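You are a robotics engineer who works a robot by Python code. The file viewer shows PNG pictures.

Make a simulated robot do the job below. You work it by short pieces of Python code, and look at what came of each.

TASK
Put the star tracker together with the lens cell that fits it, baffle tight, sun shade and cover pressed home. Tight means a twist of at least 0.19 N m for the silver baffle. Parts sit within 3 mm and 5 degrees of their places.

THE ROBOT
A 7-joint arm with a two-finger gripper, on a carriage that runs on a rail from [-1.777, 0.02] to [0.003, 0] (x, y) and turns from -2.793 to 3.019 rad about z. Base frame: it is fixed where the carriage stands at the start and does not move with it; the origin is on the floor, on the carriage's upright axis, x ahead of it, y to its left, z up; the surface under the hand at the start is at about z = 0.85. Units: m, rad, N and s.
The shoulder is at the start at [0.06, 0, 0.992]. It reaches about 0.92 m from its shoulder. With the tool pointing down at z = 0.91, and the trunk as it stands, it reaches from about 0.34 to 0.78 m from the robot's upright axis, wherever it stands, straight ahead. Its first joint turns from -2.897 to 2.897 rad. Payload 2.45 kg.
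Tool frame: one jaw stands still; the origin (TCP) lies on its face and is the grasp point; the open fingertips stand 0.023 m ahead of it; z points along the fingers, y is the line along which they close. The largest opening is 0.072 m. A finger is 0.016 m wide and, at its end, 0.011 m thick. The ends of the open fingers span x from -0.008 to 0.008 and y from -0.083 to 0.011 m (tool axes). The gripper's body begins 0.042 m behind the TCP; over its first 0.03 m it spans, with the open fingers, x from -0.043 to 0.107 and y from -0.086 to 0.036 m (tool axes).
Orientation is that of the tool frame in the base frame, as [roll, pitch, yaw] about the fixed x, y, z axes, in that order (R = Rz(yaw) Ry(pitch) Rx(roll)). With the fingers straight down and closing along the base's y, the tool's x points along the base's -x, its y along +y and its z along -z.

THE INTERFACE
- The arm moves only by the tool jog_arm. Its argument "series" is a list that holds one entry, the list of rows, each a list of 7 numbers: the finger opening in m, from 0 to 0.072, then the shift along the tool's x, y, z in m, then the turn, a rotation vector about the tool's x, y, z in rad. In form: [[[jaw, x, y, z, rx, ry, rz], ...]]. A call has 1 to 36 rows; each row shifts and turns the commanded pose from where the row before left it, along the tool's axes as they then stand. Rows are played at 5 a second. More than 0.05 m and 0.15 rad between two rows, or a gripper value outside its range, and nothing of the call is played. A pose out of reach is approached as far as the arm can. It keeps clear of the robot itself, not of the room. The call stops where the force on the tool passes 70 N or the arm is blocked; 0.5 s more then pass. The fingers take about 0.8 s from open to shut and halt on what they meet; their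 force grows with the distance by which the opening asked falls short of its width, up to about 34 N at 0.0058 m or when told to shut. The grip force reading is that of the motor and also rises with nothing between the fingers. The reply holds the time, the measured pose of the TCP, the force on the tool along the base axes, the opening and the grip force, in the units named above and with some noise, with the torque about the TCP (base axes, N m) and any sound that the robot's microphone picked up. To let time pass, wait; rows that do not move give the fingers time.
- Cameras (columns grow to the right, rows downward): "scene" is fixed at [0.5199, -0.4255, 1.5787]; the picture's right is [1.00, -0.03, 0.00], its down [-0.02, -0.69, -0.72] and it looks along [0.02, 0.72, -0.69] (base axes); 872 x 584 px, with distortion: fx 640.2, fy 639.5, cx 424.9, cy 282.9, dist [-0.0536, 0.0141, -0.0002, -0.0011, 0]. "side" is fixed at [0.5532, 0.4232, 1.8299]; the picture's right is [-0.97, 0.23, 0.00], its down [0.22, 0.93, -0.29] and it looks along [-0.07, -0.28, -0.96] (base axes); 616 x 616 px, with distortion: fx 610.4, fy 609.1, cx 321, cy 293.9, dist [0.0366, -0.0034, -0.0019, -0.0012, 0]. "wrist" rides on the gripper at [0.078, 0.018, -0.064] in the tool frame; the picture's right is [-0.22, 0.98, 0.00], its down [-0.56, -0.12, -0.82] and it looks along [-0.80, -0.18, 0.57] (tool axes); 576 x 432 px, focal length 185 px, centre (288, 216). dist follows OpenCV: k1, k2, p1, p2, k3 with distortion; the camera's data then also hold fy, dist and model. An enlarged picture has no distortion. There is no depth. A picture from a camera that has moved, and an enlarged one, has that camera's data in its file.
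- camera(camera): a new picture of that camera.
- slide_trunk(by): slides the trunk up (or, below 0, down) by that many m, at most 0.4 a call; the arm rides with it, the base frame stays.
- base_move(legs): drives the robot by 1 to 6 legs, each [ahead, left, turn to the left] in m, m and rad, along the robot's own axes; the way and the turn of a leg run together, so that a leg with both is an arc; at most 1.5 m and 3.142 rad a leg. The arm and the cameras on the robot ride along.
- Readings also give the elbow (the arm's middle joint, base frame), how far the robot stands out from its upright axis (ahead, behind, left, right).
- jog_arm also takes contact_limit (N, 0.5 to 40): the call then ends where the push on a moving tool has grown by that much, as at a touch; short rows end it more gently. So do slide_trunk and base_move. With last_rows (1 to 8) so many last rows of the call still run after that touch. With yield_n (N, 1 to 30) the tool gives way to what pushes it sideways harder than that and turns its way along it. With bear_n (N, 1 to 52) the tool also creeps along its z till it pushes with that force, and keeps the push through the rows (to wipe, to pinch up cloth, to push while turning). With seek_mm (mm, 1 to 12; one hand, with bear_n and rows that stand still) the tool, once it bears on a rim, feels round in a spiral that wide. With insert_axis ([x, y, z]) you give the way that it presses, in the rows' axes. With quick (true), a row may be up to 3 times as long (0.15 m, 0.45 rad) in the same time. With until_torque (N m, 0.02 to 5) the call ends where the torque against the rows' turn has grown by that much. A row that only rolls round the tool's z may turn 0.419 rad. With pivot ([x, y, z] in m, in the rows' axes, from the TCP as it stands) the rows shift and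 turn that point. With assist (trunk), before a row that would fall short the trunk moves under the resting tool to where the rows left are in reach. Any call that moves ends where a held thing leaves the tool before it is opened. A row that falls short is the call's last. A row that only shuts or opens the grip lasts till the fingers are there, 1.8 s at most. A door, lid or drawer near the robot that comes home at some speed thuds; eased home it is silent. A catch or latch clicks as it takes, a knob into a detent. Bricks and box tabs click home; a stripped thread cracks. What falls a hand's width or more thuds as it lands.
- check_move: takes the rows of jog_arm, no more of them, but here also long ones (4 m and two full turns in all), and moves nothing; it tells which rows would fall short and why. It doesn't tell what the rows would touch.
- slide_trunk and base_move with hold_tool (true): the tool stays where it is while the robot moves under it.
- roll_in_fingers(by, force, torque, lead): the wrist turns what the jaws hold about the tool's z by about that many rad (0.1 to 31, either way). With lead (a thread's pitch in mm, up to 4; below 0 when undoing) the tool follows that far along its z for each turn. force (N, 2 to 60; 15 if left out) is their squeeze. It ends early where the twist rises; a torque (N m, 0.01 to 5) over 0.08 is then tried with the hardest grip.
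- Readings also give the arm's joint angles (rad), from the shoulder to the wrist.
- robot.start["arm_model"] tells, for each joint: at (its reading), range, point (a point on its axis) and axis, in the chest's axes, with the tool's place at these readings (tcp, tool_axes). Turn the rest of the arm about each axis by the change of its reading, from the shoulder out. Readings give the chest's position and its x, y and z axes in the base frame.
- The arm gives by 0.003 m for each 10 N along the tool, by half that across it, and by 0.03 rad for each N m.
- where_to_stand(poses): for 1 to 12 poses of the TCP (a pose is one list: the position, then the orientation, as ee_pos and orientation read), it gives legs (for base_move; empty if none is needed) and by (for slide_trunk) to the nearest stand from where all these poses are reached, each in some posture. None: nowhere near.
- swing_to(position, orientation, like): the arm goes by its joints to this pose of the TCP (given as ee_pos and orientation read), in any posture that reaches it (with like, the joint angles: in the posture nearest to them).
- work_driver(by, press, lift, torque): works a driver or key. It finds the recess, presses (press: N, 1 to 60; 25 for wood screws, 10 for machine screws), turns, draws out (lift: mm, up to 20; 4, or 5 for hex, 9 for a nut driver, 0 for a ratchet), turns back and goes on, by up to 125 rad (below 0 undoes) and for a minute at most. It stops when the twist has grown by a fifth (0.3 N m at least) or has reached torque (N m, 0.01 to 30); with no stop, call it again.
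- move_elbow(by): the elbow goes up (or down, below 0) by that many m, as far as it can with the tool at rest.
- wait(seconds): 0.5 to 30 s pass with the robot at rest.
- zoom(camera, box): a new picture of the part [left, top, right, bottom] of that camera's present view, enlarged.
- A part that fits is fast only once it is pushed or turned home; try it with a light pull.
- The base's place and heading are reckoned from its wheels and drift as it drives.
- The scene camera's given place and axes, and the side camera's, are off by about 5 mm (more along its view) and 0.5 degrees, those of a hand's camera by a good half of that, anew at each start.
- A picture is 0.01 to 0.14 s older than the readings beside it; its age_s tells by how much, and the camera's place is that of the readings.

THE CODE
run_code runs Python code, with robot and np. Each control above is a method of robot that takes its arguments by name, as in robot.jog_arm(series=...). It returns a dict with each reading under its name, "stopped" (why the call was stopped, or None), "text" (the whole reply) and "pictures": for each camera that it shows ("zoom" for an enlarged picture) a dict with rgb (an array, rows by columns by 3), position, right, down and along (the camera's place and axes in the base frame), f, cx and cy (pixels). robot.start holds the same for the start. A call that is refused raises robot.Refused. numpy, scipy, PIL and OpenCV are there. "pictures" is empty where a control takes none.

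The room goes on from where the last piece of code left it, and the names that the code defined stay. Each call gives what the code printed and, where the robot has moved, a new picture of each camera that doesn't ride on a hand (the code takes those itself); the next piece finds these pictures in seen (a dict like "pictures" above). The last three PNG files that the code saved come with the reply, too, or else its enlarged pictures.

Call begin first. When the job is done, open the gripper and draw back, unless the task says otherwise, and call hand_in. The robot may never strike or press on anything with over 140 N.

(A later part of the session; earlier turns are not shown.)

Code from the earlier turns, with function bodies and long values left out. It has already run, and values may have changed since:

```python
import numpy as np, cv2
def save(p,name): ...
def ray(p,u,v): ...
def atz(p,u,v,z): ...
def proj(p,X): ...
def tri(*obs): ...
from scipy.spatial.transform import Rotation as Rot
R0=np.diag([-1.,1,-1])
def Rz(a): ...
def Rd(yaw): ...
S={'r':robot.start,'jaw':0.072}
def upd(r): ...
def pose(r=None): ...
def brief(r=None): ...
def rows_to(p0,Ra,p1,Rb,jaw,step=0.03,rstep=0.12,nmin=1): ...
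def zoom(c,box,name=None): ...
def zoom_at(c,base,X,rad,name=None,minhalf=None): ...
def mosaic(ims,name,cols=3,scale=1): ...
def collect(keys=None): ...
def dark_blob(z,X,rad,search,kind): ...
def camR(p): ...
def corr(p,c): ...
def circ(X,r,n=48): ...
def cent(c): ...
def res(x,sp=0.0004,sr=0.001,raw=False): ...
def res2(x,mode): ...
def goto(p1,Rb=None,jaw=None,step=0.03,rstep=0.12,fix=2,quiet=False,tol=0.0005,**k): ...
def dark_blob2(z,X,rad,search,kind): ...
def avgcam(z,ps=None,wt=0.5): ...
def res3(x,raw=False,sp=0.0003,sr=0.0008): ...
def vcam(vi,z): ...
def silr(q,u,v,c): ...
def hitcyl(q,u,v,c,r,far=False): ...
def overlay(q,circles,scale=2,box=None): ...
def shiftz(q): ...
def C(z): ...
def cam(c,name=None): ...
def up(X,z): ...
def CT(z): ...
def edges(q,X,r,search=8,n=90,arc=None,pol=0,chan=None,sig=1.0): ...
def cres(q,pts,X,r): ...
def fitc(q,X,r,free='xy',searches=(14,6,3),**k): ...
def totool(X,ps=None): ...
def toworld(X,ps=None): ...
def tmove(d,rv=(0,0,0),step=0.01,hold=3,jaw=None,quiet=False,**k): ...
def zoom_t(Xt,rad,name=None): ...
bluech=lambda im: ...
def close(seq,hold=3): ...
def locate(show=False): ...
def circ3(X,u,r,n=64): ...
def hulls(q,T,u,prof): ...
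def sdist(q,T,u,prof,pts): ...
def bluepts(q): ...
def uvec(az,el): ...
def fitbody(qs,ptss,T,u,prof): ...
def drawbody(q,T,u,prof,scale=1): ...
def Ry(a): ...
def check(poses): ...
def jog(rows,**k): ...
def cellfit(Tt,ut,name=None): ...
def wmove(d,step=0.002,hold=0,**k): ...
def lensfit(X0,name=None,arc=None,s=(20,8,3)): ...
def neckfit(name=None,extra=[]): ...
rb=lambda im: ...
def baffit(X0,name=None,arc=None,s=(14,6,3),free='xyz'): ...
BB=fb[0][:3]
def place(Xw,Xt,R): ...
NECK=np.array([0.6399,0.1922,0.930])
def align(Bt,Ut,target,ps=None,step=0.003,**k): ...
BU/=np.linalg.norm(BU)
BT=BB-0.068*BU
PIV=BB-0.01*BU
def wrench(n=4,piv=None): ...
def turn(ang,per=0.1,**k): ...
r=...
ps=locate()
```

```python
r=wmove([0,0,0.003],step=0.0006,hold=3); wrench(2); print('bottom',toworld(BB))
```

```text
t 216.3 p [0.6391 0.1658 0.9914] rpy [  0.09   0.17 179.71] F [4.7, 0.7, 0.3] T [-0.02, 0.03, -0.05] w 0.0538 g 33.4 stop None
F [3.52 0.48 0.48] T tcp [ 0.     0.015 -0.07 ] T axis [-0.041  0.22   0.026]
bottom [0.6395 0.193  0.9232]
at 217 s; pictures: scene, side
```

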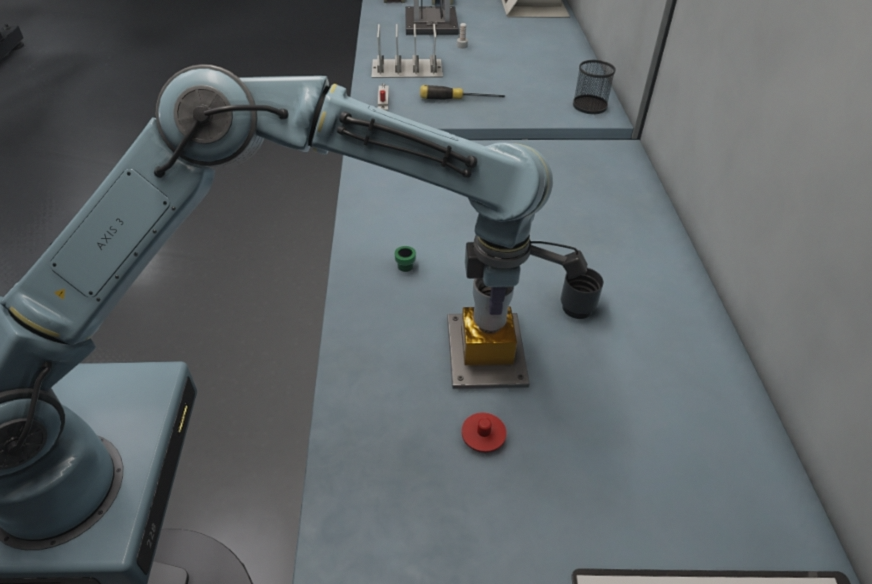

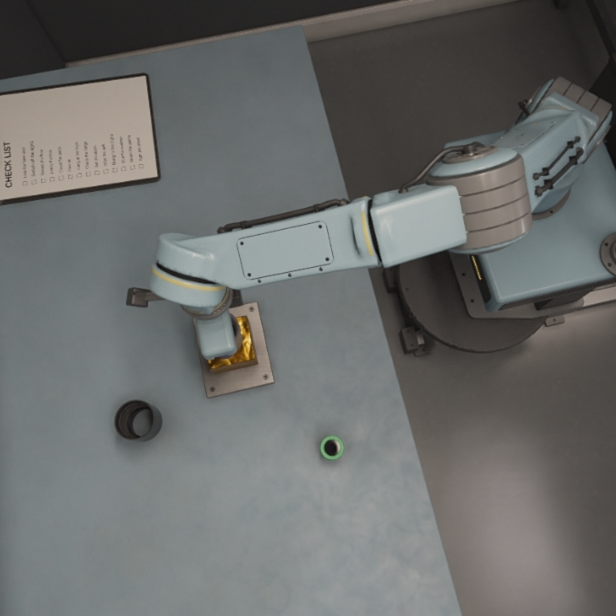

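```python
r=wmove([0.0004,0,0.002],step=0.0006,hold=3); wrench(2); print('bottom',toworld(BB))
r=wmove([0,0,-0.0015],step=0.0006,hold=2)
def rewind(ang):
    close([0.050,0.056,0.062,0.068,0.072],hold=1)
    tmove([0,0.008,0],step=0.004,hold=2)
    X=baffit(BT+[0,-0.008,0],arc=[(120,60)])
    n=int(np.ceil(abs(ang)/0.14)); rows=[[0.072,0,0,0,0,0,-ang/n]]*n
    for i in range(0,n,30):
        r=jog(rows[i:i+30]+[[0.072,0,0,0,0,0,0]]*2,pivot=[float(X[0]),float(X[1]),0.0],contact_limit=6); brief(r)
        if r['stopped']: raise RuntimeError(r['text'])
    return X
X=rewind(np.radians(270))
ps=locate(); X=baffit(X,'z1.png',arc=[(120,60)]); print('top',toworld(X,ps))
```

```text
t 218.8 p [0.6392 0.1659 0.9914] rpy [  0.15   0.11 179.89] F [0.0, 0.3, -5.8] T [-0.02, -0.07, 0.03] w 0.0538 g 33.0 stop None
F [-0.94  0.02 -6.14] T tcp [ 0.005  0.02  -0.02 ] T axis [ 0.171 -0.037 -0.046]
bottom [0.6395 0.1931 0.9232]
t 220.9 p [0.6392 0.1659 0.9914] rpy [  0.15   0.23 179.89] F [-0.9, -0.2, -3.2] T [0.03, 0.04, -0.01] w 0.0538 g 33.0 stop None
t 222.9 p [0.6417 0.1661 0.9922] rpy [  0.32   0.34 180.  ] F [-0.1, -0.2, -0.5] T [0.0, -0.01, 0.01] w 0.072 g 0.0 stop None
t 223.8 p [0.6404 0.1587 0.9929] rpy [   0.32    0.17 -179.83] F [0.5, -0.3, -0.3] T [-0.02, -0.01, 0.03] w 0.072 g 0.2 stop None
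baffle (array([ 0.0003, -0.0342,  0.0016,  0.0274]), np.float64(0.2922793559935862), 74)
t 230.4 p [0.6102 0.2098 0.9908] rpy [-0.49  0.17 58.25] F [-0.2, -0.1, 0.6] T [-0.01, 0.0, 0.02] w 0.072 g 0.0 stop None
t 231.8 p [0.605  0.193  0.9927] rpy [-0.09  0.63 89.93] F [0.2, 0.2, -0.2] T [0.01, -0.02, 0.02] w 0.072 g 0.1 stop None
locate ['s2', 's3'] d mm [-0.0811 -1.141  -0.4993] mrad [-1.4187 -0.1814  0.7611] rms 0.06895003714830461
baffle (array([-0.0004, -0.0344,  0.001 ,  0.0274]), np.float64(0.2661298906767738), 71)
top [0.6394 0.1922 0.9913]
at 232 s; pictures: scene, side, z1.png
```

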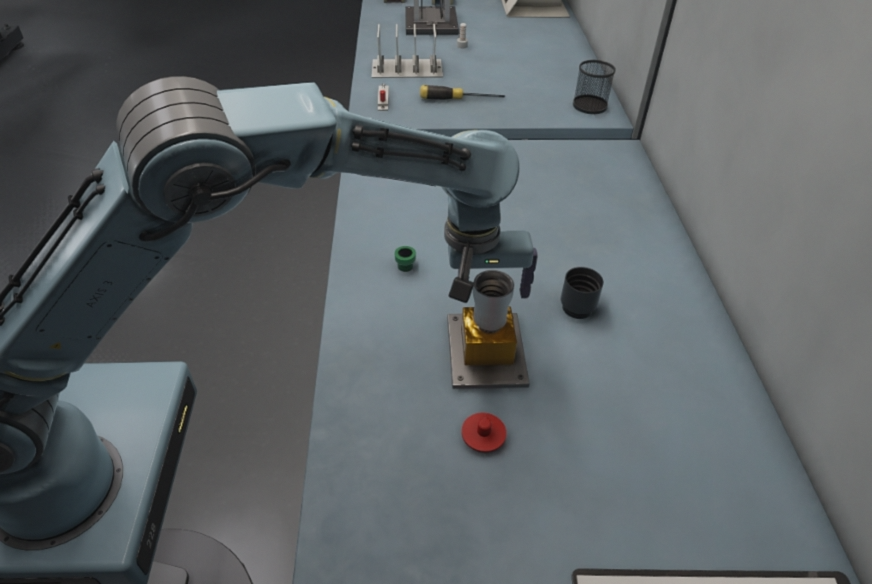

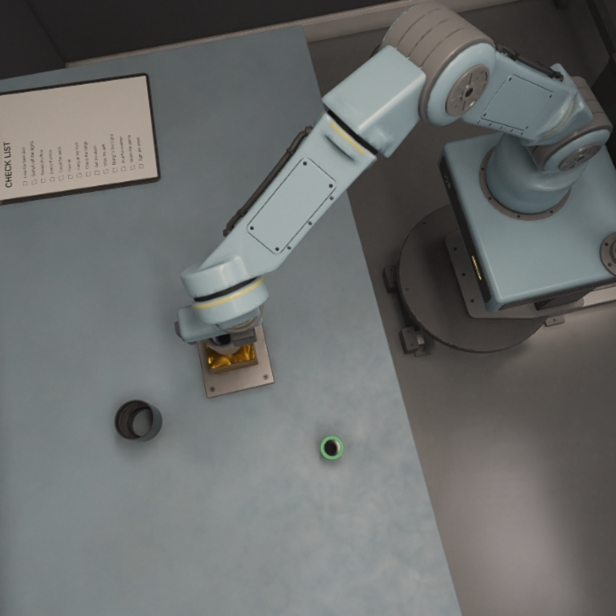

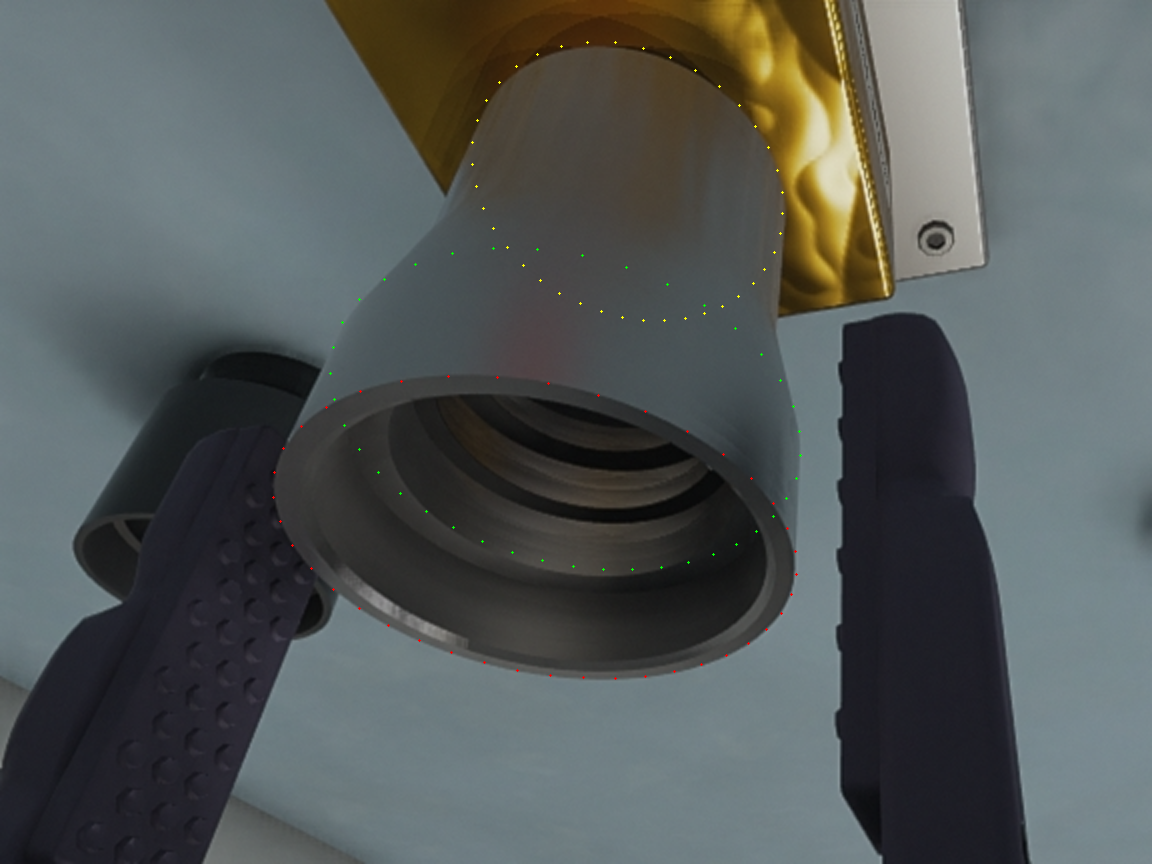

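```python
def regrip(X):
    global BT,BB,BU,PIV
    p,R=pose(); dn=R.T@[0,0,-1.]; rv=np.cross([0,0,1.],dn)
    tmove([X[0],X[1]+0.030,X[2]-0.001],rv=rv*0.8,step=0.003)
    X=baffit(np.array([0,-0.030,0.001]),arc=[(125,55)])
    tmove([X[0],X[1]+0.0272,0],step=0.003)
    close([0.066,0.062,0.058,0.054,0.050,0.0])
    BT=baffit(np.array([0,-0.027,0.001]),arc=[(130,50)])
    p,R=pose(); BU=R.T@[0,0,-1.]; BB=BT+0.068*BU; PIV=BB-0.01*BU; print('BU',BU)
    F,Tp=wrench(2)
    if np.hypot(*F[:2])>2: wmove([F[0]*0.00015,F[1]*0.00015,0],hold=1,quiet=True); wrench(2)
regrip(X)
tot=315
for i in range(9):
    y0=Rot.from_matrix(pose()[1]@R0.T).as_euler('xyz',degrees=True)[2]
    r=turn(np.radians(30),0.05,bear_n=4,until_torque=0.13); F,Tp=wrench(3)
    y1=Rot.from_matrix(pose()[1]@R0.T).as_euler('xyz',degrees=True)[2]; tot+=(y0-y1+180)%360-180; print('total',tot)
    if r['stopped'] or Tp[2]>0.11: break
    if np.hypot(*F[:2])>2.5: wmove([F[0]*0.00012,F[1]*0.00012,0],hold=1,quiet=True)
za=zoom('scene',[417,245,563,343],'z1.png')
```

```text
t 232.9 p [0.6102 0.1919 0.9936] rpy [-0.09  0.17 89.82] F [-0.6, 0.8, -0.1] T [0.01, 0.0, -0.02] w 0.072 g 0.1 stop None
baffle (array([-0.0003, -0.03  ,  0.0018,  0.0274]), np.float64(0.24913245646695809), 68)
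t 233.8 p [0.6137 0.1918 0.9916] rpy [ 0.03  0.17 89.82] F [-1.9, -0.1, 0.0] T [-0.03, 0.0, 0.04] w 0.072 g 0.1 stop None
t 236.2 p [0.6138 0.1917 0.9916] rpy [ 0.03  0.17 89.93] F [0.4, -0.4, 0.0] T [0.01, 0.0, 0.02] w 0.0542 g 32.9 stop None
baffle (array([-0.0003, -0.0272,  0.001 ,  0.0274]), np.float64(0.2548821684255137), 66)
BU [-0.003  -0.0006  1.    ]
F [ 0.28 -0.24 -0.02] T tcp [ 0.015  0.01  -0.01 ] T axis [ 0.029  0.026 -0.003]
t 241.3 p [0.6161 0.2061 0.9927] rpy [-0.03  0.11 60.14] F [-2.4, -0.6, 3.0] T [-0.03, -0.01, 0.01] w 0.0542 g 33.8 stop None
bottom [0.6399 0.1929 0.9237]
F [-1.52  0.35  2.62] T tcp [0.013 0.003 0.03 ] T axis [ 0.027 -0.024  0.042]
total 344.7938053468028
t 245.8 p [0.6247 0.2167 0.9915] rpy [-0.09 -0.06 30.06] F [-1.7, -0.4, 4.3] T [-0.01, 0.0, 0.02] w 0.0542 g 33.7 stop None
bottom [0.6389 0.1934 0.9225]
F [-0.81 -0.39  5.07] T tcp [-0.013  0.05   0.023] T axis [0.128 0.073 0.048]
total 375.04597692971026
t 249.9 p [0.6388 0.2195 0.9916] rpy [ 0.15  0.   -0.09] F [-1.6, 0.7, 5.6] T [-0.03, 0.02, -0.04] w 0.0542 g 32.9 stop None
bottom [0.6393 0.1925 0.9225]
F [-1.4   1.19  5.23] T tcp [-0.02   0.03  -0.007] T axis [ 0.051 -0.05   0.031]
total 405.0222869343561
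t 254.0 p [0.6543 0.2159 0.9909] rpy [  0.21   0.11 -30.17] F [-1.5, -0.5, 3.5] T [0.02, 0.01, -0.02] w 0.0542 g 33.0 stop None
bottom [0.6411 0.1924 0.9218]
F [-1.41 -0.6   2.56] T tcp [-0.013  0.003 -0.02 ] T axis [ 0.082 -0.114  0.005]
total 435.1025711787243
t 258.1 p [0.6641 0.2066 0.9911] rpy [  0.15   0.23 -60.14] F [0.0, -0.5, 3.0] T [-0.01, 0.04, 0.06] w 0.0542 g 33.4 stop None
bottom [0.6408 0.1929 0.922 ]
F [-0.68  0.12  2.8 ] T tcp [-0.02   0.007  0.037] T axis [ 0.011 -0.099  0.049]
total 465.06826386406635
t 262.2 p [0.6665 0.1925 0.9913] rpy [  0.32   0.52 -90.16] F [1.0, 0.9, 2.1] T [0.0, 0.03, -0.03] w 0.0542 g 32.9 stop None
bottom [0.6397 0.1926 0.9221]
F [0.8  1.48 2.96] T tcp [-0.01   0.043 -0.02 ] T axis [-0.098  0.01   0.02 ]
total 495.37773122648684
t 266.4 p [0.6636 0.1808 0.991 ] rpy [   0.26    0.52 -120.13] F [-1.1, 2.9, 3.8] T [-0.05, 0.07, -0.03] w 0.0542 g 33.2 stop None
bottom [0.6404 0.1944 0.9218]
F [0.18 2.76 4.61] T tcp [-0.027  0.077 -0.013] T axis [-0.253 -0.02   0.054]
total 525.1715365732897
t 271.2 p [0.6545 0.1698 0.991 ] rpy [   0.02    0.46 -150.32] F [-2.1, 0.4, 4.7] T [-0.02, -0.1, 0.06] w 0.0542 g 33.7 stop None
bottom [0.641  0.1934 0.922 ]
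F [-0.91 -0.03  4.8 ] T tcp [-0.073 -0.093  0.05 ] T axis [-0.185 -0.212  0.028]
total 555.3664123766841
t 275.3 p [0.6403 0.1653 0.9902] rpy [ -0.15   0.17 179.89] F [1.5, 0.3, 3.6] T [-0.01, 0.01, 0.02] w 0.0542 g 33.1 stop None
bottom [0.64   0.1927 0.9212]
F [1.66 0.7  3.36] T tcp [-0.02  -0.013  0.007] T axis [-0.153  0.083  0.052]
total 585.0456261644608
at 277 s; pictures: scene, side, z1.png
```

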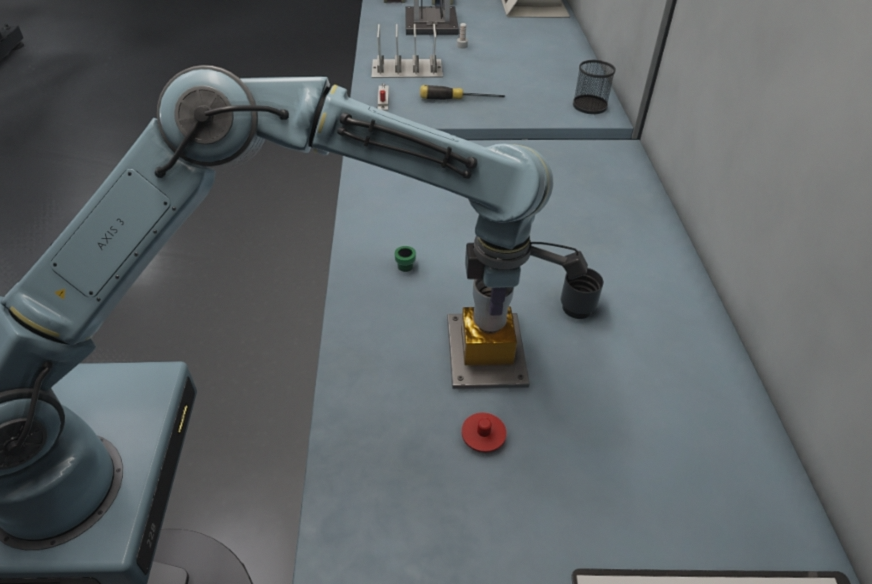

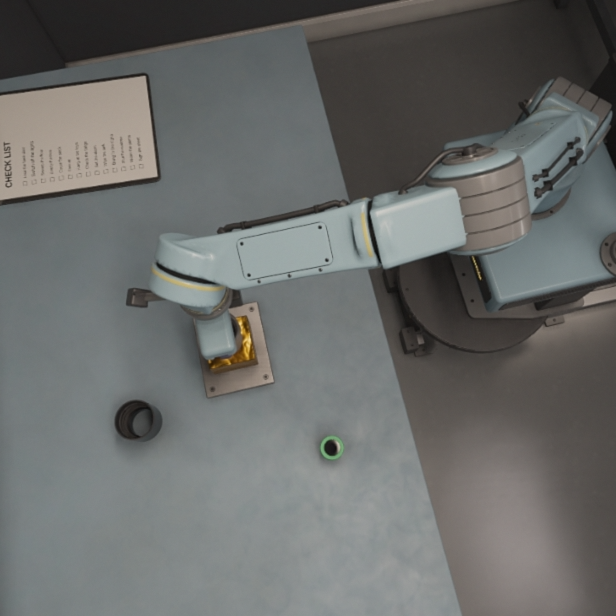

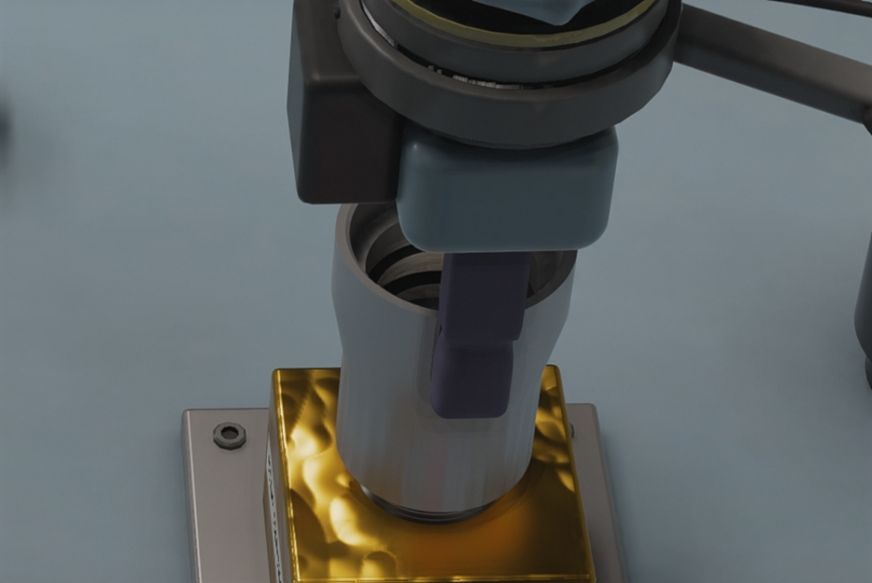

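```python
wmove([0,0,0.002],step=0.0007,hold=2)
X=rewind(np.radians(270))
ps=locate(); X=baffit(X,arc=[(120,60)]); print('top',toworld(X,ps))
regrip(X)
def yaw(): return Rot.from_matrix(pose()[1]@R0.T).as_euler('xyz',degrees=True)[2]
def stroke(n=9):
    global tot
    for i in range(n):
        y0=yaw(); r=turn(np.radians(30),0.05,bear_n=4,until_torque=0.13); F,Tp=wrench(3)
        tot+=(y0-yaw()+180)%360-180; print('total',tot)
        if r['stopped'] or Tp[2]>0.11: return True
        if np.hypot(*F[:2])>2.5: wmove([F[0]*0.00012,F[1]*0.00012,0],hold=1,quiet=True)
    return False
print(stroke())
za=zoom('scene',[417,245,563,343],'z1.png')
```

```text
t 278.5 p [0.6403 0.1654 0.9902] rpy [ -0.03   0.17 180.  ] F [-1.3, -0.3, 0.2] T [-0.03, -0.02, 0.0] w 0.0542 g 33.4 stop None
t 281.2 p [0.6406 0.1651 0.9907] rpy [ -0.03   0.34 179.54] F [-0.1, 0.6, 1.2] T [-0.01, 0.0, -0.01] w 0.0722 g 0.0 stop None
t 282.2 p [0.6385 0.1589 0.9919] rpy [ -0.03   0.46 179.6 ] F [0.4, -0.1, -0.5] T [0.0, 0.0, -0.01] w 0.0722 g 0.2 stop None
baffle (array([ 0.0011, -0.0345,  0.0019,  0.0274]), np.float64(0.2598951752597047), 74)
t 289.1 p [0.6137 0.2104 0.9911] rpy [-0.09 -0.4  57.96] F [-0.4, -0.8, 0.1] T [-0.02, 0.03, 0.0] w 0.0722 g 0.0 stop None
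t 290.6 p [0.607  0.1932 0.9905] rpy [-0.32 -0.46 90.05] F [-0.1, -0.3, 0.4] T [0.03, -0.03, -0.01] w 0.0722 g 0.0 stop None
locate ['s2', 's3'] d mm [ 0.1148  0.0672 -0.0761] mrad [ 0.3438  0.1339 -0.8547] rms 0.045684641393088386
baffle (array([ 0.0009, -0.0331,  0.0016,  0.0274]), np.float64(0.47684771047145114), 71)
top [0.6402 0.1924 0.989 ]
t 291.7 p [0.6107 0.1936 0.9904] rpy [-0.26  0.06 89.93] F [0.1, 0.4, 0.9] T [-0.01, 0.02, -0.01] w 0.0722 g 0.0 stop None
baffle (array([ 0.001 , -0.029 ,  0.0013,  0.0274]), np.float64(0.2608870249692334), 68)
t 292.6 p [0.6128 0.1925 0.9913] rpy [-0.26  0.06 89.93] F [0.0, -0.3, 0.0] T [-0.05, -0.02, 0.02] w 0.0722 g 0.1 stop None
t 295.2 p [0.6132 0.1925 0.9912] rpy [-0.26  0.06 89.93] F [1.3, 0.9, -0.4] T [-0.03, -0.02, -0.01] w 0.0541 g 33.6 stop None
baffle (array([-0.0005, -0.0271,  0.0014,  0.0274]), np.float64(0.2552535876493419), 66)
BU [-0.001   0.0046  1.    ]
F [ 0.42 -0.21 -0.06] T tcp [ 0.005 -0.02  -0.02 ] T axis [ 0.017  0.003 -0.014]
t 300.0 p [0.616  0.2063 0.9915] rpy [-0.21 -0.06 59.85] F [2.0, -0.1, 3.6] T [-0.03, 0.07, 0.08] w 0.0541 g 33.3 stop None
bottom [0.6397 0.1932 0.9222]
F [2.6  0.74 3.87] T tcp [-0.023  0.073  0.1  ] T axis [-0.017  0.319  0.049]
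total 615.1832061883422
t 304.6 p [0.6263 0.2168 0.9902] rpy [-0.21  0.06 29.66] F [-0.9, 0.9, 3.5] T [-0.03, 0.02, 0.02] w 0.0541 g 33.0 stop None
bottom [0.6401 0.1935 0.9209]
F [-1.67  0.7   3.83] T tcp [-0.047  0.017 -0.003] T axis [ 0.001 -0.029  0.026]
total 645.0916030941712
t 308.7 p [0.638  0.2195 0.9911] rpy [-0.21  0.06 -0.26] F [-0.7, 0.9, 3.7] T [-0.07, 0.06, 0.01] w 0.0541 g 33.3 stop None
bottom [0.6383 0.1924 0.9218]
F [-0.86  0.44  4.17] T tcp [-0.01   0.03  -0.017] T axis [ 0.077 -0.02   0.007]
total 675.010617319304
t 312.8 p [0.6523 0.216  0.9899] rpy [ -0.15   0.06 -30.11] F [-1.1, 0.4, 2.4] T [-0.07, 0.02, -0.03] w 0.0541 g 32.8 stop None
bottom [0.6391 0.1924 0.9206]
F [-1.69  0.96  3.61] T tcp [-0.03   0.033 -0.017] T axis [-0.002 -0.114  0.036]
total 704.8617184456198
t 316.9 p [0.6623 0.2066 0.9907] rpy [ -0.09   0.   -60.31] F [-2.5, -0.9, 3.9] T [0.07, -0.03, 0.0] w 0.0541 g 33.0 stop None
bottom [0.6392 0.1928 0.9213]
F [-1.1   0.53  4.06] T tcp [-0.093  0.2   -0.01 ] T axis [-0.07   0.04   0.017]
total 735.2857773670665
t 320.9 p [0.6663 0.1922 0.9904] rpy [ -0.09   0.11 -90.27] F [2.0, 0.8, 4.4] T [0.0, -0.35, -0.03] w 0.0541 g 32.8 stop None
bottom [0.6394 0.1919 0.921 ]
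F [1.69 0.88 5.7 ] T tcp [-0.027  0.19  -0.01 ] T axis [-0.077  0.137  0.013]
total 765.1941742728955
t 325.0 p [0.6634 0.1794 0.9886] rpy [  -0.09    0.11 -120.47] F [-1.3, 2.8, 3.6] T [-0.03, 0.04, -0.01] w 0.0539 g 33.1 stop None
bottom [0.64   0.1927 0.9192]
F [-1.48  2.84  3.42] T tcp [-0.033  0.04  -0.04 ] T axis [-0.248 -0.128  0.007]
total 795.3890500762899
t 329.5 p [0.6538 0.1694 0.9886] rpy [  -0.21    0.06 -150.49] F [0.9, 1.4, 3.9] T [-0.01, -0.01, 0.0] w 0.0539 g 33.0 stop None
bottom [0.6401 0.1927 0.9193]
F [0.53 1.62 3.48] T tcp [-0.013 -0.03   0.   ] T axis [-0.191 -0.046  0.034]
total 825.354742761632
t 333.5 p [0.6395 0.1658 0.989 ] rpy [ -0.26   0.   179.2 ] F [4.3, 1.8, 5.6] T [-0.06, 0.04, -0.07] w 0.0539 g 32.9 stop None
bottom [0.6394 0.1929 0.9197]
F [3.89 1.99 5.17] T tcp [ 0.037  0.    -0.06 ] T axis [-0.222  0.23   0.046]
total 855.6069143445394
False
at 336 s; pictures: scene, side, z1.png
```

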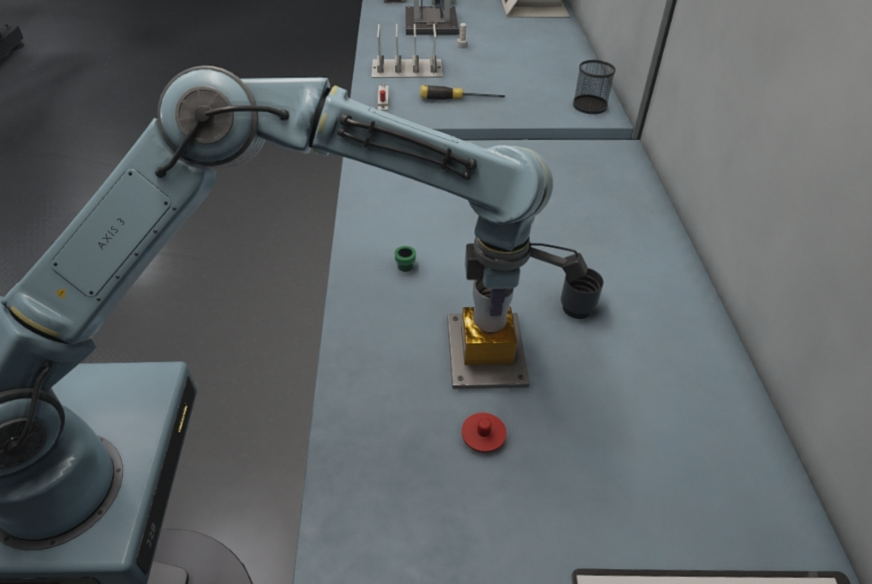

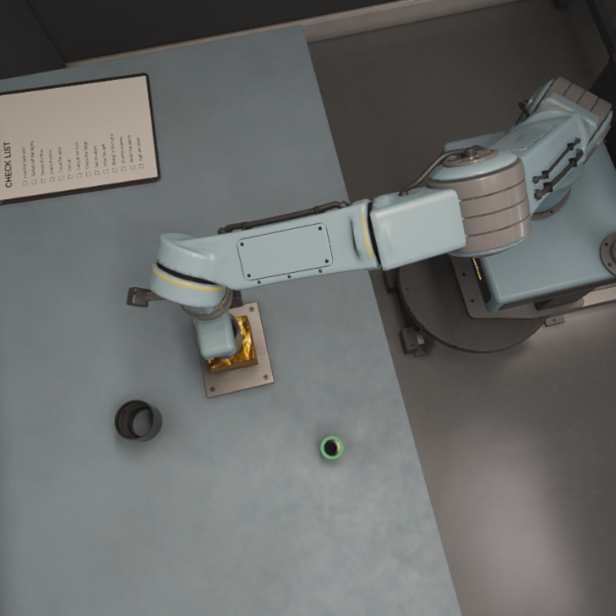

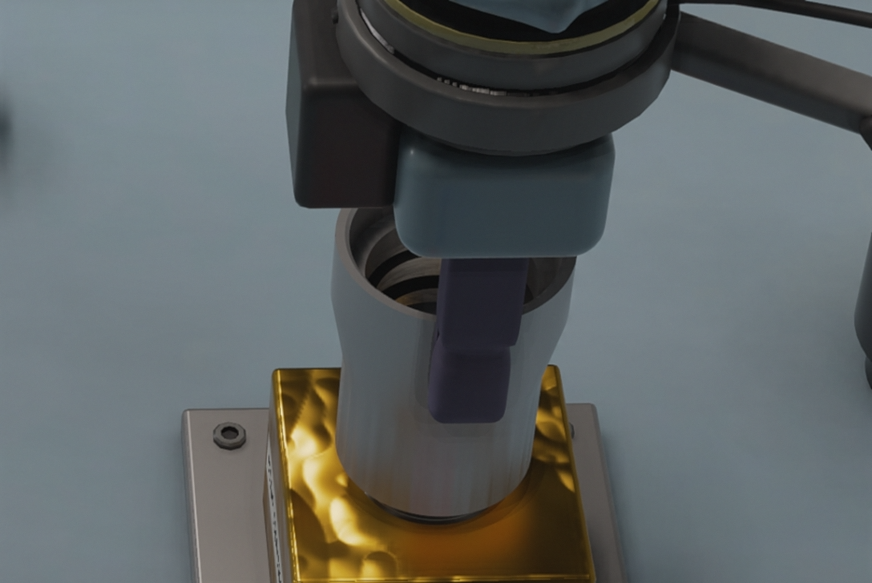

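```python
wmove([0,0,0.002],step=0.0007,hold=2)
X=rewind(np.radians(270))
ps=locate(); X=baffit(X,arc=[(120,60)]); print('top',toworld(X,ps))
regrip(X)
print(stroke())
za=zoom('scene',[417,245,563,343],'z1.png')
```

```text
t 336.6 p [0.6396 0.1658 0.989 ] rpy [ -0.26   0.   179.2 ] F [0.6, 0.4, 1.0] T [-0.1, 0.06, -0.09] w 0.0539 g 33.0 stop None
t 338.4 p [0.642  0.1645 0.9889] rpy [ -0.32   0.11 179.2 ] F [-0.9, 0.2, -0.1] T [0.0, 0.03, 0.03] w 0.0719 g 0.1 stop None
t 339.3 p [0.6407 0.1574 0.9896] rpy [ -0.32   0.11 179.2 ] F [-1.3, 0.3, -0.4] T [0.04, -0.02, -0.01] w 0.0719 g 0.1 stop None
baffle (array([-0.0009, -0.0355,  0.0009,  0.0274]), np.float64(0.29936630502915806), 72)
t 346.2 p [0.6098 0.2121 0.9887] rpy [ 0.09  0.   57.62] F [0.0, 0.1, -0.6] T [-0.01, -0.06, -0.01] w 0.0719 g 0.0 stop None
t 347.6 p [0.6034 0.1933 0.9906] rpy [ 0.03  0.06 89.47] F [-0.3, -0.1, -0.1] T [0.03, 0.01, 0.02] w 0.0719 g 0.1 stop None
locate ['s2', 's3'] d mm [ 0.1094 -0.7057 -0.4202] mrad [ 0.0566  0.4578 -2.1331] rms 0.09848959614652308
baffle (array([-0.0003, -0.0364,  0.0023,  0.0274]), np.float64(0.21577794209396045), 71)
top [0.6399 0.1925 0.9879]
t 348.9 p [0.6104 0.1926 0.9885] rpy [ 0.09  0.   89.36] F [-0.4, -0.1, -0.1] T [-0.03, -0.02, -0.01] w 0.0719 g 0.1 stop None
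baffle (array([-0.0004, -0.0297,  0.001 ,  0.0274]), np.float64(0.24922763911372098), 68)
t 349.8 p [0.6128 0.1933 0.9893] rpy [ 0.09  0.   89.36] F [-1.3, -0.7, 0.6] T [0.0, 0.04, 0.01] w 0.0719 g 0.0 stop None
t 352.2 p [0.613  0.1933 0.9893] rpy [ 0.32  0.   89.53] F [-3.7, -0.8, -0.9] T [-0.01, 0.0, -0.02] w 0.0534 g 33.2 stop None
baffle (array([ 0.0007, -0.0271,  0.0011,  0.0274]), np.float64(0.2719051397432858), 66)
BU [-0.     -0.0056  1.    ]
F [-3.62 -0.22 -0.11] T tcp [-0.005 -0.01  -0.015] T axis [ 0.008 -0.227 -0.006]
F [-0.26  2.66 -0.13] T tcp [0.01  0.015 0.06 ] T axis [-0.148 -0.004 -0.012]
t 359.2 p [0.618  0.2062 0.9903] rpy [ 0.09 -0.57 59.91] F [-0.8, 3.8, 4.5] T [-0.16, -0.04, 0.12] w 0.0534 g 33.2 stop None
bottom [0.6417 0.1925 0.9212]
F [-0.36  3.59  3.14] T tcp [-0.07  -0.427  0.047] T axis [-0.238 -0.374 -0.033]
total 885.5726070298815
t 363.7 p [0.6272 0.216  0.9887] rpy [ 0.09 -0.63 29.71] F [-1.6, 2.7, 2.8] T [0.01, -0.29, 0.02] w 0.0534 g 33.4 stop None
bottom [0.6408 0.1923 0.9196]
F [-1.62  2.45  3.91] T tcp [-0.02  -0.237  0.013] T axis [-0.072 -0.281  0.019]
total 915.5955954947367
t 367.5 p [0.6322 0.2186 0.9896] rpy [ 0.09 -0.57 17.74] F [-0.5, 1.7, -0.4] T [-0.09, -0.09, -0.07] w 0.0534 g 33.5 stop stopped in row 5: the torque grew by the amount asked; the commanded pose is now the measured one
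bottom [0.6405 0.1926 0.9205]
F [-0.96  0.51  0.47] T tcp [ 0.027 -0.023 -0.037] T axis [ 0.009 -0.076 -0.016]
total 927.2266387358925
True
at 369 s; pictures: scene, side, z1.png
```

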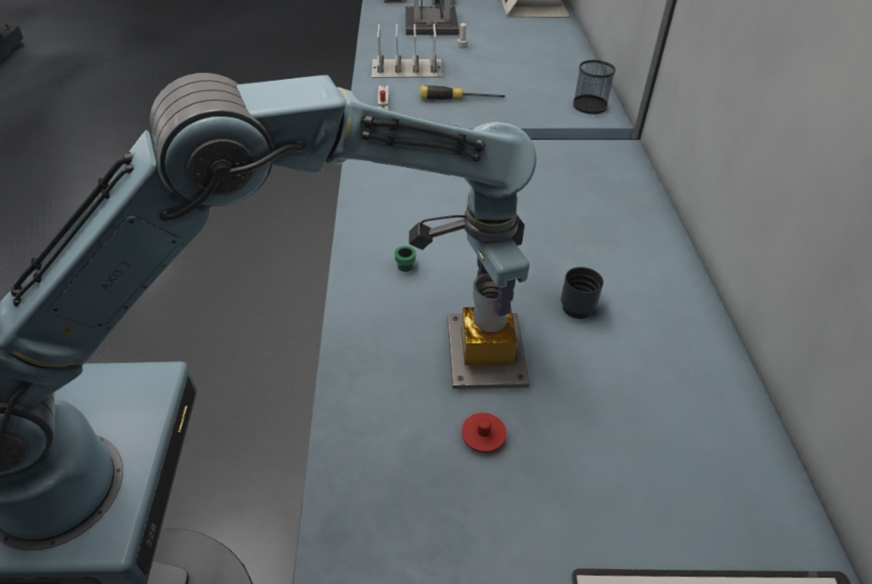

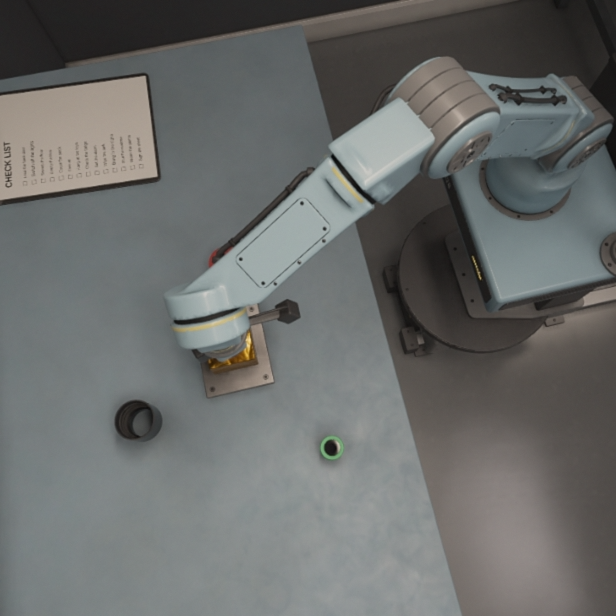

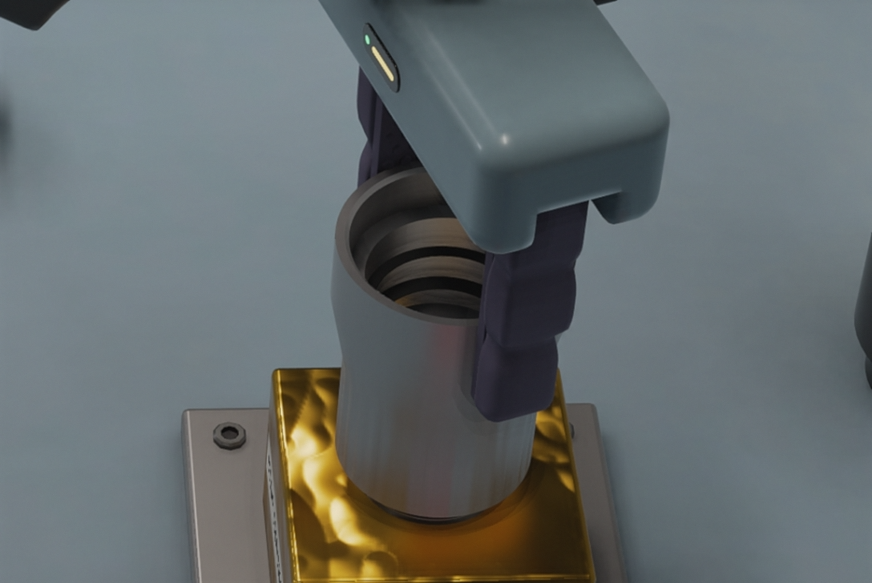

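```python
def creep(n,per,target):
    for i in range(n):
        r=jog([[S['jaw'],0,0,0,*(BU*per).tolist()],[S['jaw'],0,0,0,0,0,0]],pivot=PIV.tolist())
        if 'heard' in r['text']: print(r['text'])
        print(round(yaw(),2),end=' '); F,Tp=wrench(4)
        if Tp[2]>target: return True
    return False
creep(10,0.005,0.17)
```

```text
17.57 F [0.54 2.62 0.38] T tcp [-0.017 -0.005  0.04 ] T axis [-0.162  0.03   0.004]
17.17 F [0.89 0.63 0.4 ] T tcp [ 0.002 -0.042 -0.003] T axis [-0.024  0.013 -0.031]
17.17 F [1.04 0.4  0.44] T tcp [0.    0.003 0.022] T axis [-0.012  0.067 -0.008]
16.71 F [1.17 0.25 0.2 ] T tcp [ 0.038 -0.008  0.028] T axis [ 0.028  0.063 -0.005]
16.31 F [0.93 0.1  0.66] T tcp [-0.042 -0.01   0.032] T axis [-0.031  0.05   0.007]
16.31 F [0.72 2.59 0.51] T tcp [-0.032 -0.013  0.045] T axis [-0.172  0.034  0.006]
16.08 F [1.55 2.9  0.32] T tcp [-0.052 -0.012  0.055] T axis [-0.215  0.082 -0.008]
15.73 F [1.56 2.84 0.36] T tcp [0.02  0.008 0.068] T axis [-0.139  0.103  0.005]
15.68 F [1.46 2.45 0.53] T tcp [-0.032 -0.038  0.05 ] T axis [-0.163  0.053 -0.007]
15.27 F [1.06 0.41 0.48] T tcp [0.015 0.    0.05 ] T axis [0.003 0.066 0.019]
at 394 s; pictures: scene, side
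```

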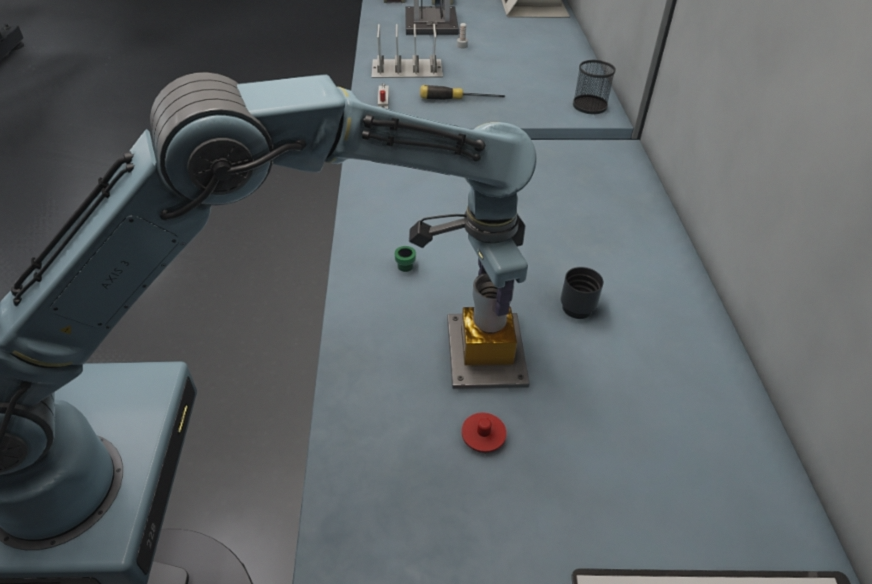

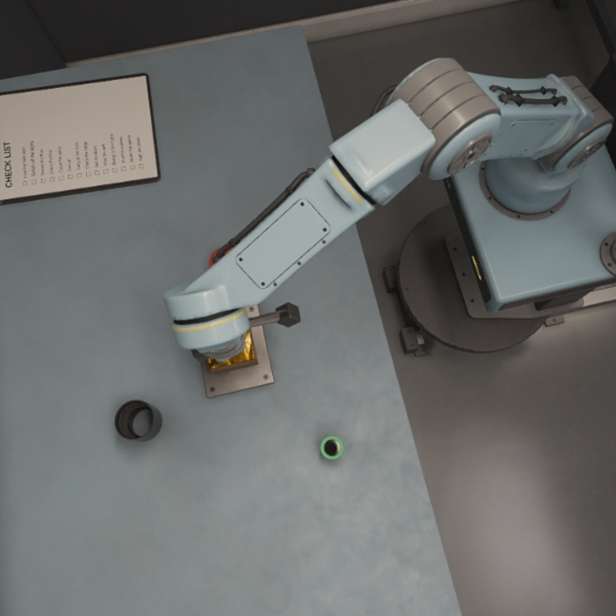

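```python
tot+=2.5
close([0.050,0.056,0.062,0.068,0.072],hold=1); tmove([0,0.004,0],step=0.004,hold=2)
ps=locate(); X=baffit(BT+[0,-0.004,0],arc=[(120,60)]); print('top',toworld(X,ps))
regrip(X)
BU=np.array([0,0,1.]); BB=BT+0.068*BU; PIV=BB-0.01*BU
def stroke(n=9,deg=20):
    global tot
    for i in range(n):
        y0=yaw(); r=turn(np.radians(deg),0.04,bear_n=4,until_torque=0.14); F,Tp=wrench(3)
        tot+=(y0-yaw()+180)%360-180; print('total',tot)
        if r['stopped'] or Tp[2]>0.11: return True
        if np.hypot(*F[:2])>3.0: wmove([F[0]*0.0001,F[1]*0.0001,0],hold=1,quiet=True)
    return False
print(stroke(9))
za=zoom('scene',[417,245,563,343],'z1.png')
```

```text
t 395.9 p [0.6338 0.219  0.9897] rpy [ 0.03 -0.63 14.64] F [-0.3, 0.2, -0.5] T [0.0, -0.02, -0.02] w 0.0722 g 0.1 stop None
t 396.6 p [0.6332 0.2212 0.9874] rpy [ 0.03 -0.63 14.64] F [1.3, -0.7, -0.3] T [0.0, -0.02, 0.0] w 0.0722 g 0.0 stop None
locate ['s1', 's2', 's3', 's4'] d mm [-0.5498  0.7235  0.1402] mrad [1.591  0.5339 2.6774] rms 0.6168477713562025
baffle (array([ 0.0004, -0.0308,  0.0005,  0.0274]), np.float64(0.47549428181393705), 71)
top [0.6401 0.192  0.987 ]
t 397.5 p [0.6324 0.2219 0.9891] rpy [ 0.15 -0.17 14.82] F [0.1, 0.2, -0.3] T [0.05, 0.04, 0.03] w 0.0722 g 0.0 stop None
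baffle (array([-0.0002, -0.0298,  0.001 ,  0.0274]), np.float64(0.250653175003285), 68)
t 398.4 p [0.6336 0.2192 0.9888] rpy [ 0.15 -0.17 14.82] F [-1.1, 1.5, -0.2] T [-0.02, -0.01, 0.0] w 0.0722 g 0.1 stop None
t 400.8 p [0.6336 0.2191 0.9888] rpy [ 0.26 -0.23 14.93] F [-2.0, 3.3, 0.2] T [0.1, -0.19, -0.03] w 0.0536 g 33.0 stop None
baffle (array([ 0.0002, -0.0271,  0.0011,  0.0274]), np.float64(0.27462604799874635), 66)
BU [ 0.004  -0.0046  1.    ]
F [0.27 2.77 0.19] T tcp [-0.045  0.09   0.035] T axis [-0.204  0.107  0.009]
F [0.01 0.38 0.15] T tcp [-0.03   0.095  0.02 ] T axis [-0.049  0.097  0.017]
t 406.7 p [0.6417 0.2182 0.9887] rpy [ 0.26 -0.06 -4.9 ] F [1.3, 1.1, 2.8] T [-0.02, -0.05, 0.01] w 0.0536 g 32.7 stop None
bottom [0.6393 0.1915 0.9195]
F [1.84 0.63 2.53] T tcp [-0.153  0.11   0.043] T axis [-0.123  0.213 -0.005]
total 949.5615957667228
t 410.9 p [0.6512 0.2168 0.989 ] rpy [  0.26  -0.11 -24.79] F [2.3, 0.2, 4.5] T [-0.08, 0.29, 0.06] w 0.0536 g 33.3 stop None
bottom [0.64   0.1925 0.9198]
F [ 0.91 -0.25  4.27] T tcp [ 0.097 -0.097  0.06 ] T axis [ 0.216 -0.092  0.035]
total 969.5578228167885
t 414.5 p [0.6587 0.2123 0.9891] rpy [  0.03   0.   -44.84] F [-0.6, -0.1, 4.3] T [0.22, -0.36, 0.06] w 0.0536 g 33.7 stop None
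bottom [0.6395 0.1932 0.92  ]
F [0.8  0.3  5.41] T tcp [0.007 0.003 0.003] T axis [ 0.092 -0.053 -0.006]
total 989.5540498668543
t 418.2 p [0.6638 0.204  0.9877] rpy [ -0.09   0.29 -65.12] F [-3.1, 0.3, 5.0] T [-0.23, 0.35, 0.01] w 0.0536 g 32.9 stop None
bottom [0.6389 0.193  0.9187]
F [-1.49  0.22  2.99] T tcp [ 0.05  -0.043 -0.01 ] T axis [ 0.07  -0.206  0.012]
total 1009.8940515939985
t 421.9 p [0.6667 0.195  0.9866] rpy [ -0.15   0.17 -84.72] F [-4.0, -0.6, 2.8] T [0.14, -0.65, 0.04] w 0.0536 g 33.1 stop None
bottom [0.6395 0.1928 0.9176]
F [-3.49 -0.08  3.18] T tcp [-0.057  0.277  0.03 ] T axis [-0.045 -0.016  0.036]
total 1029.4892081874727
t 426.3 p [0.6659 0.1856 0.9862] rpy [  -0.21    0.29 -104.71] F [-1.2, 0.7, 7.6] T [0.0, 0.53, 0.08] w 0.0536 g 32.9 stop None
bottom [0.6396 0.193  0.9172]
F [-0.34  1.22  5.27] T tcp [ 0.    -0.137 -0.067] T axis [-0.111 -0.294 -0.037]
total 1049.4854352375385
t 430.4 p [0.6619 0.1776 0.9871] rpy [  -0.09    0.34 -124.94] F [1.0, 1.5, 3.7] T [0.06, 0.05, -0.02] w 0.0536 g 32.8 stop None
bottom [0.6399 0.1936 0.9181]
F [-0.07  1.36  3.26] T tcp [ 0.02  -0.127 -0.04 ] T axis [-0.113 -0.202 -0.011]
total 1069.5962538466304
t 434.4 p [0.6554 0.1711 0.9863] rpy [  -0.09    0.52 -144.88] F [3.3, 2.8, 6.7] T [-0.13, 0.19, -0.12] w 0.0536 g 33.0 stop None
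bottom [0.6404 0.1938 0.9173]
F [2.29 3.04 5.19] T tcp [ 0.013  0.007 -0.07 ] T axis [-0.284  0.064  0.028]
total 1089.8216640147484
t 437.9 p [0.6537 0.1702 0.9855] rpy [  -0.15    0.29 -149.4 ] F [-0.3, 0.5, 0.6] T [-0.01, -0.01, 0.05] w 0.0536 g 33.2 stop stopped in row 3: the torque grew by the amount asked; the commanded pose is now the measured one
bottom [0.6403 0.1939 0.9165]
F [0.47 0.55 0.2 ] T tcp [ 0.013 -0.013  0.033] T axis [-0.024  0.012  0.052]
total 1094.0615516987166
True
at 439 s; pictures: scene, side, z1.png
```

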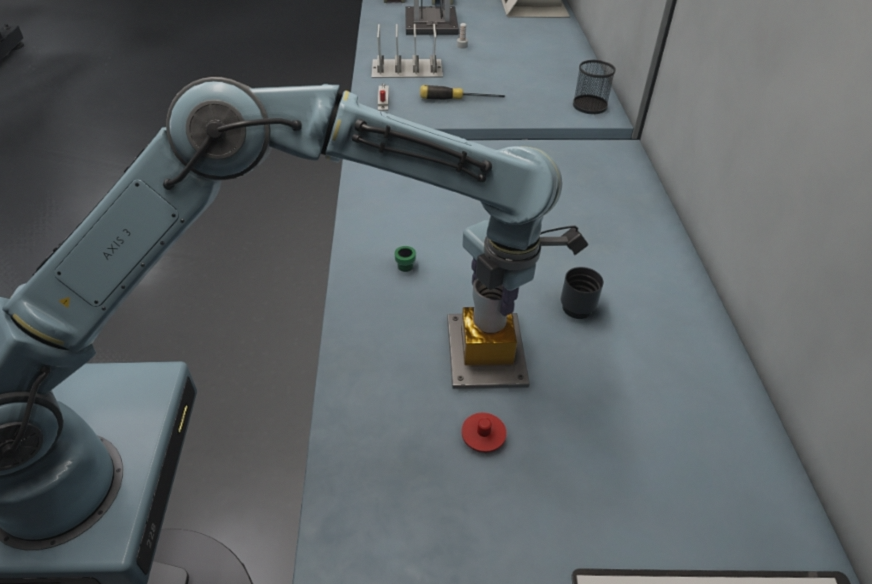

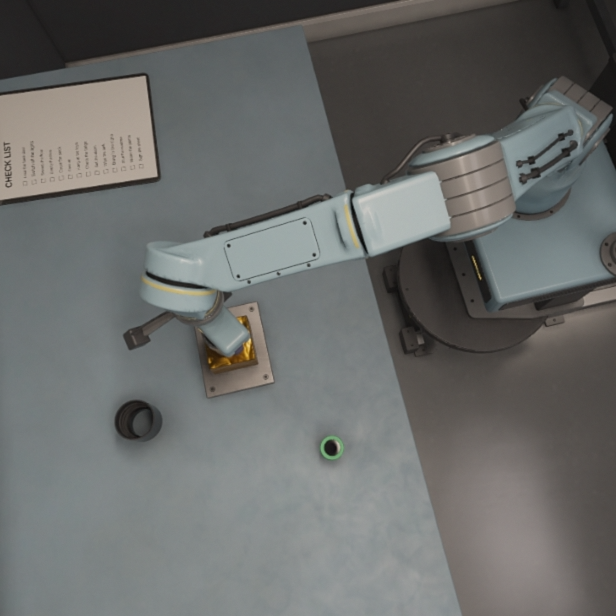

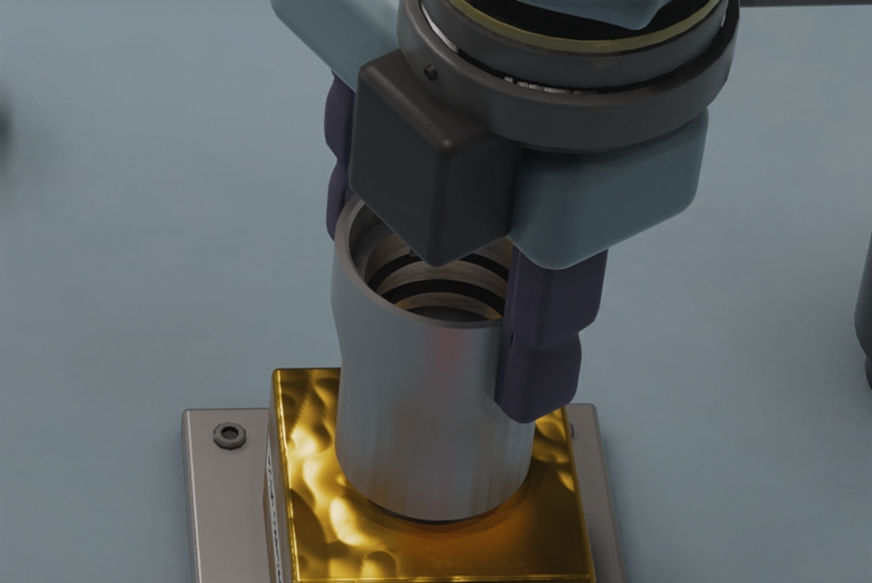

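```python
creep(10,0.008,0.17)
```

```text
-149.4 F [-0.1  -0.14 -0.15] T tcp [-0.002  0.     0.27 ] T axis [ 0.009 -0.004  0.266]
at 442 s; pictures: scene, side
```

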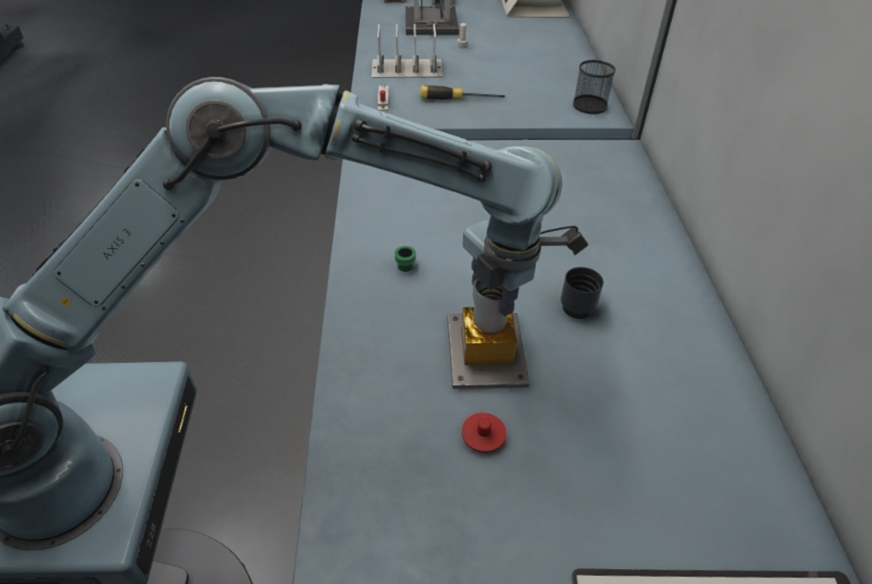

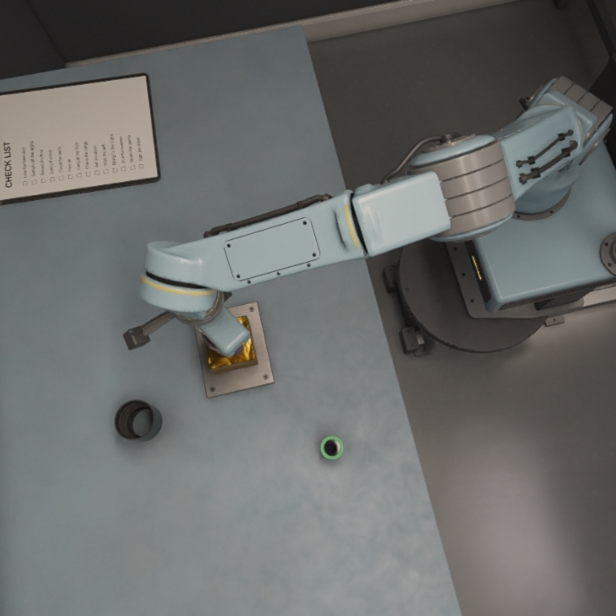

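```python
wrench(6)
creep(1,0.002,0.17); print(S['r']['joint angles'])
wrench(6)
```

```text
F [ 0.02 -0.1   0.24] T tcp [0.015 0.002 0.285] T axis [ 0.015 -0.001  0.284]
-149.4 F [-0.38 -2.67 -0.1 ] T tcp [ 0.018 -0.01   0.298] T axis [ 0.177 -0.031  0.253]
[-0.634, 0.846, -0.703, 1.241, 0.12, 1.466, 2.114]
F [-0.63 -2.57  0.28] T tcp [-0.003 -0.003  0.308] T axis [ 0.142 -0.044  0.259]
at 451 s; pictures: scene, side
```

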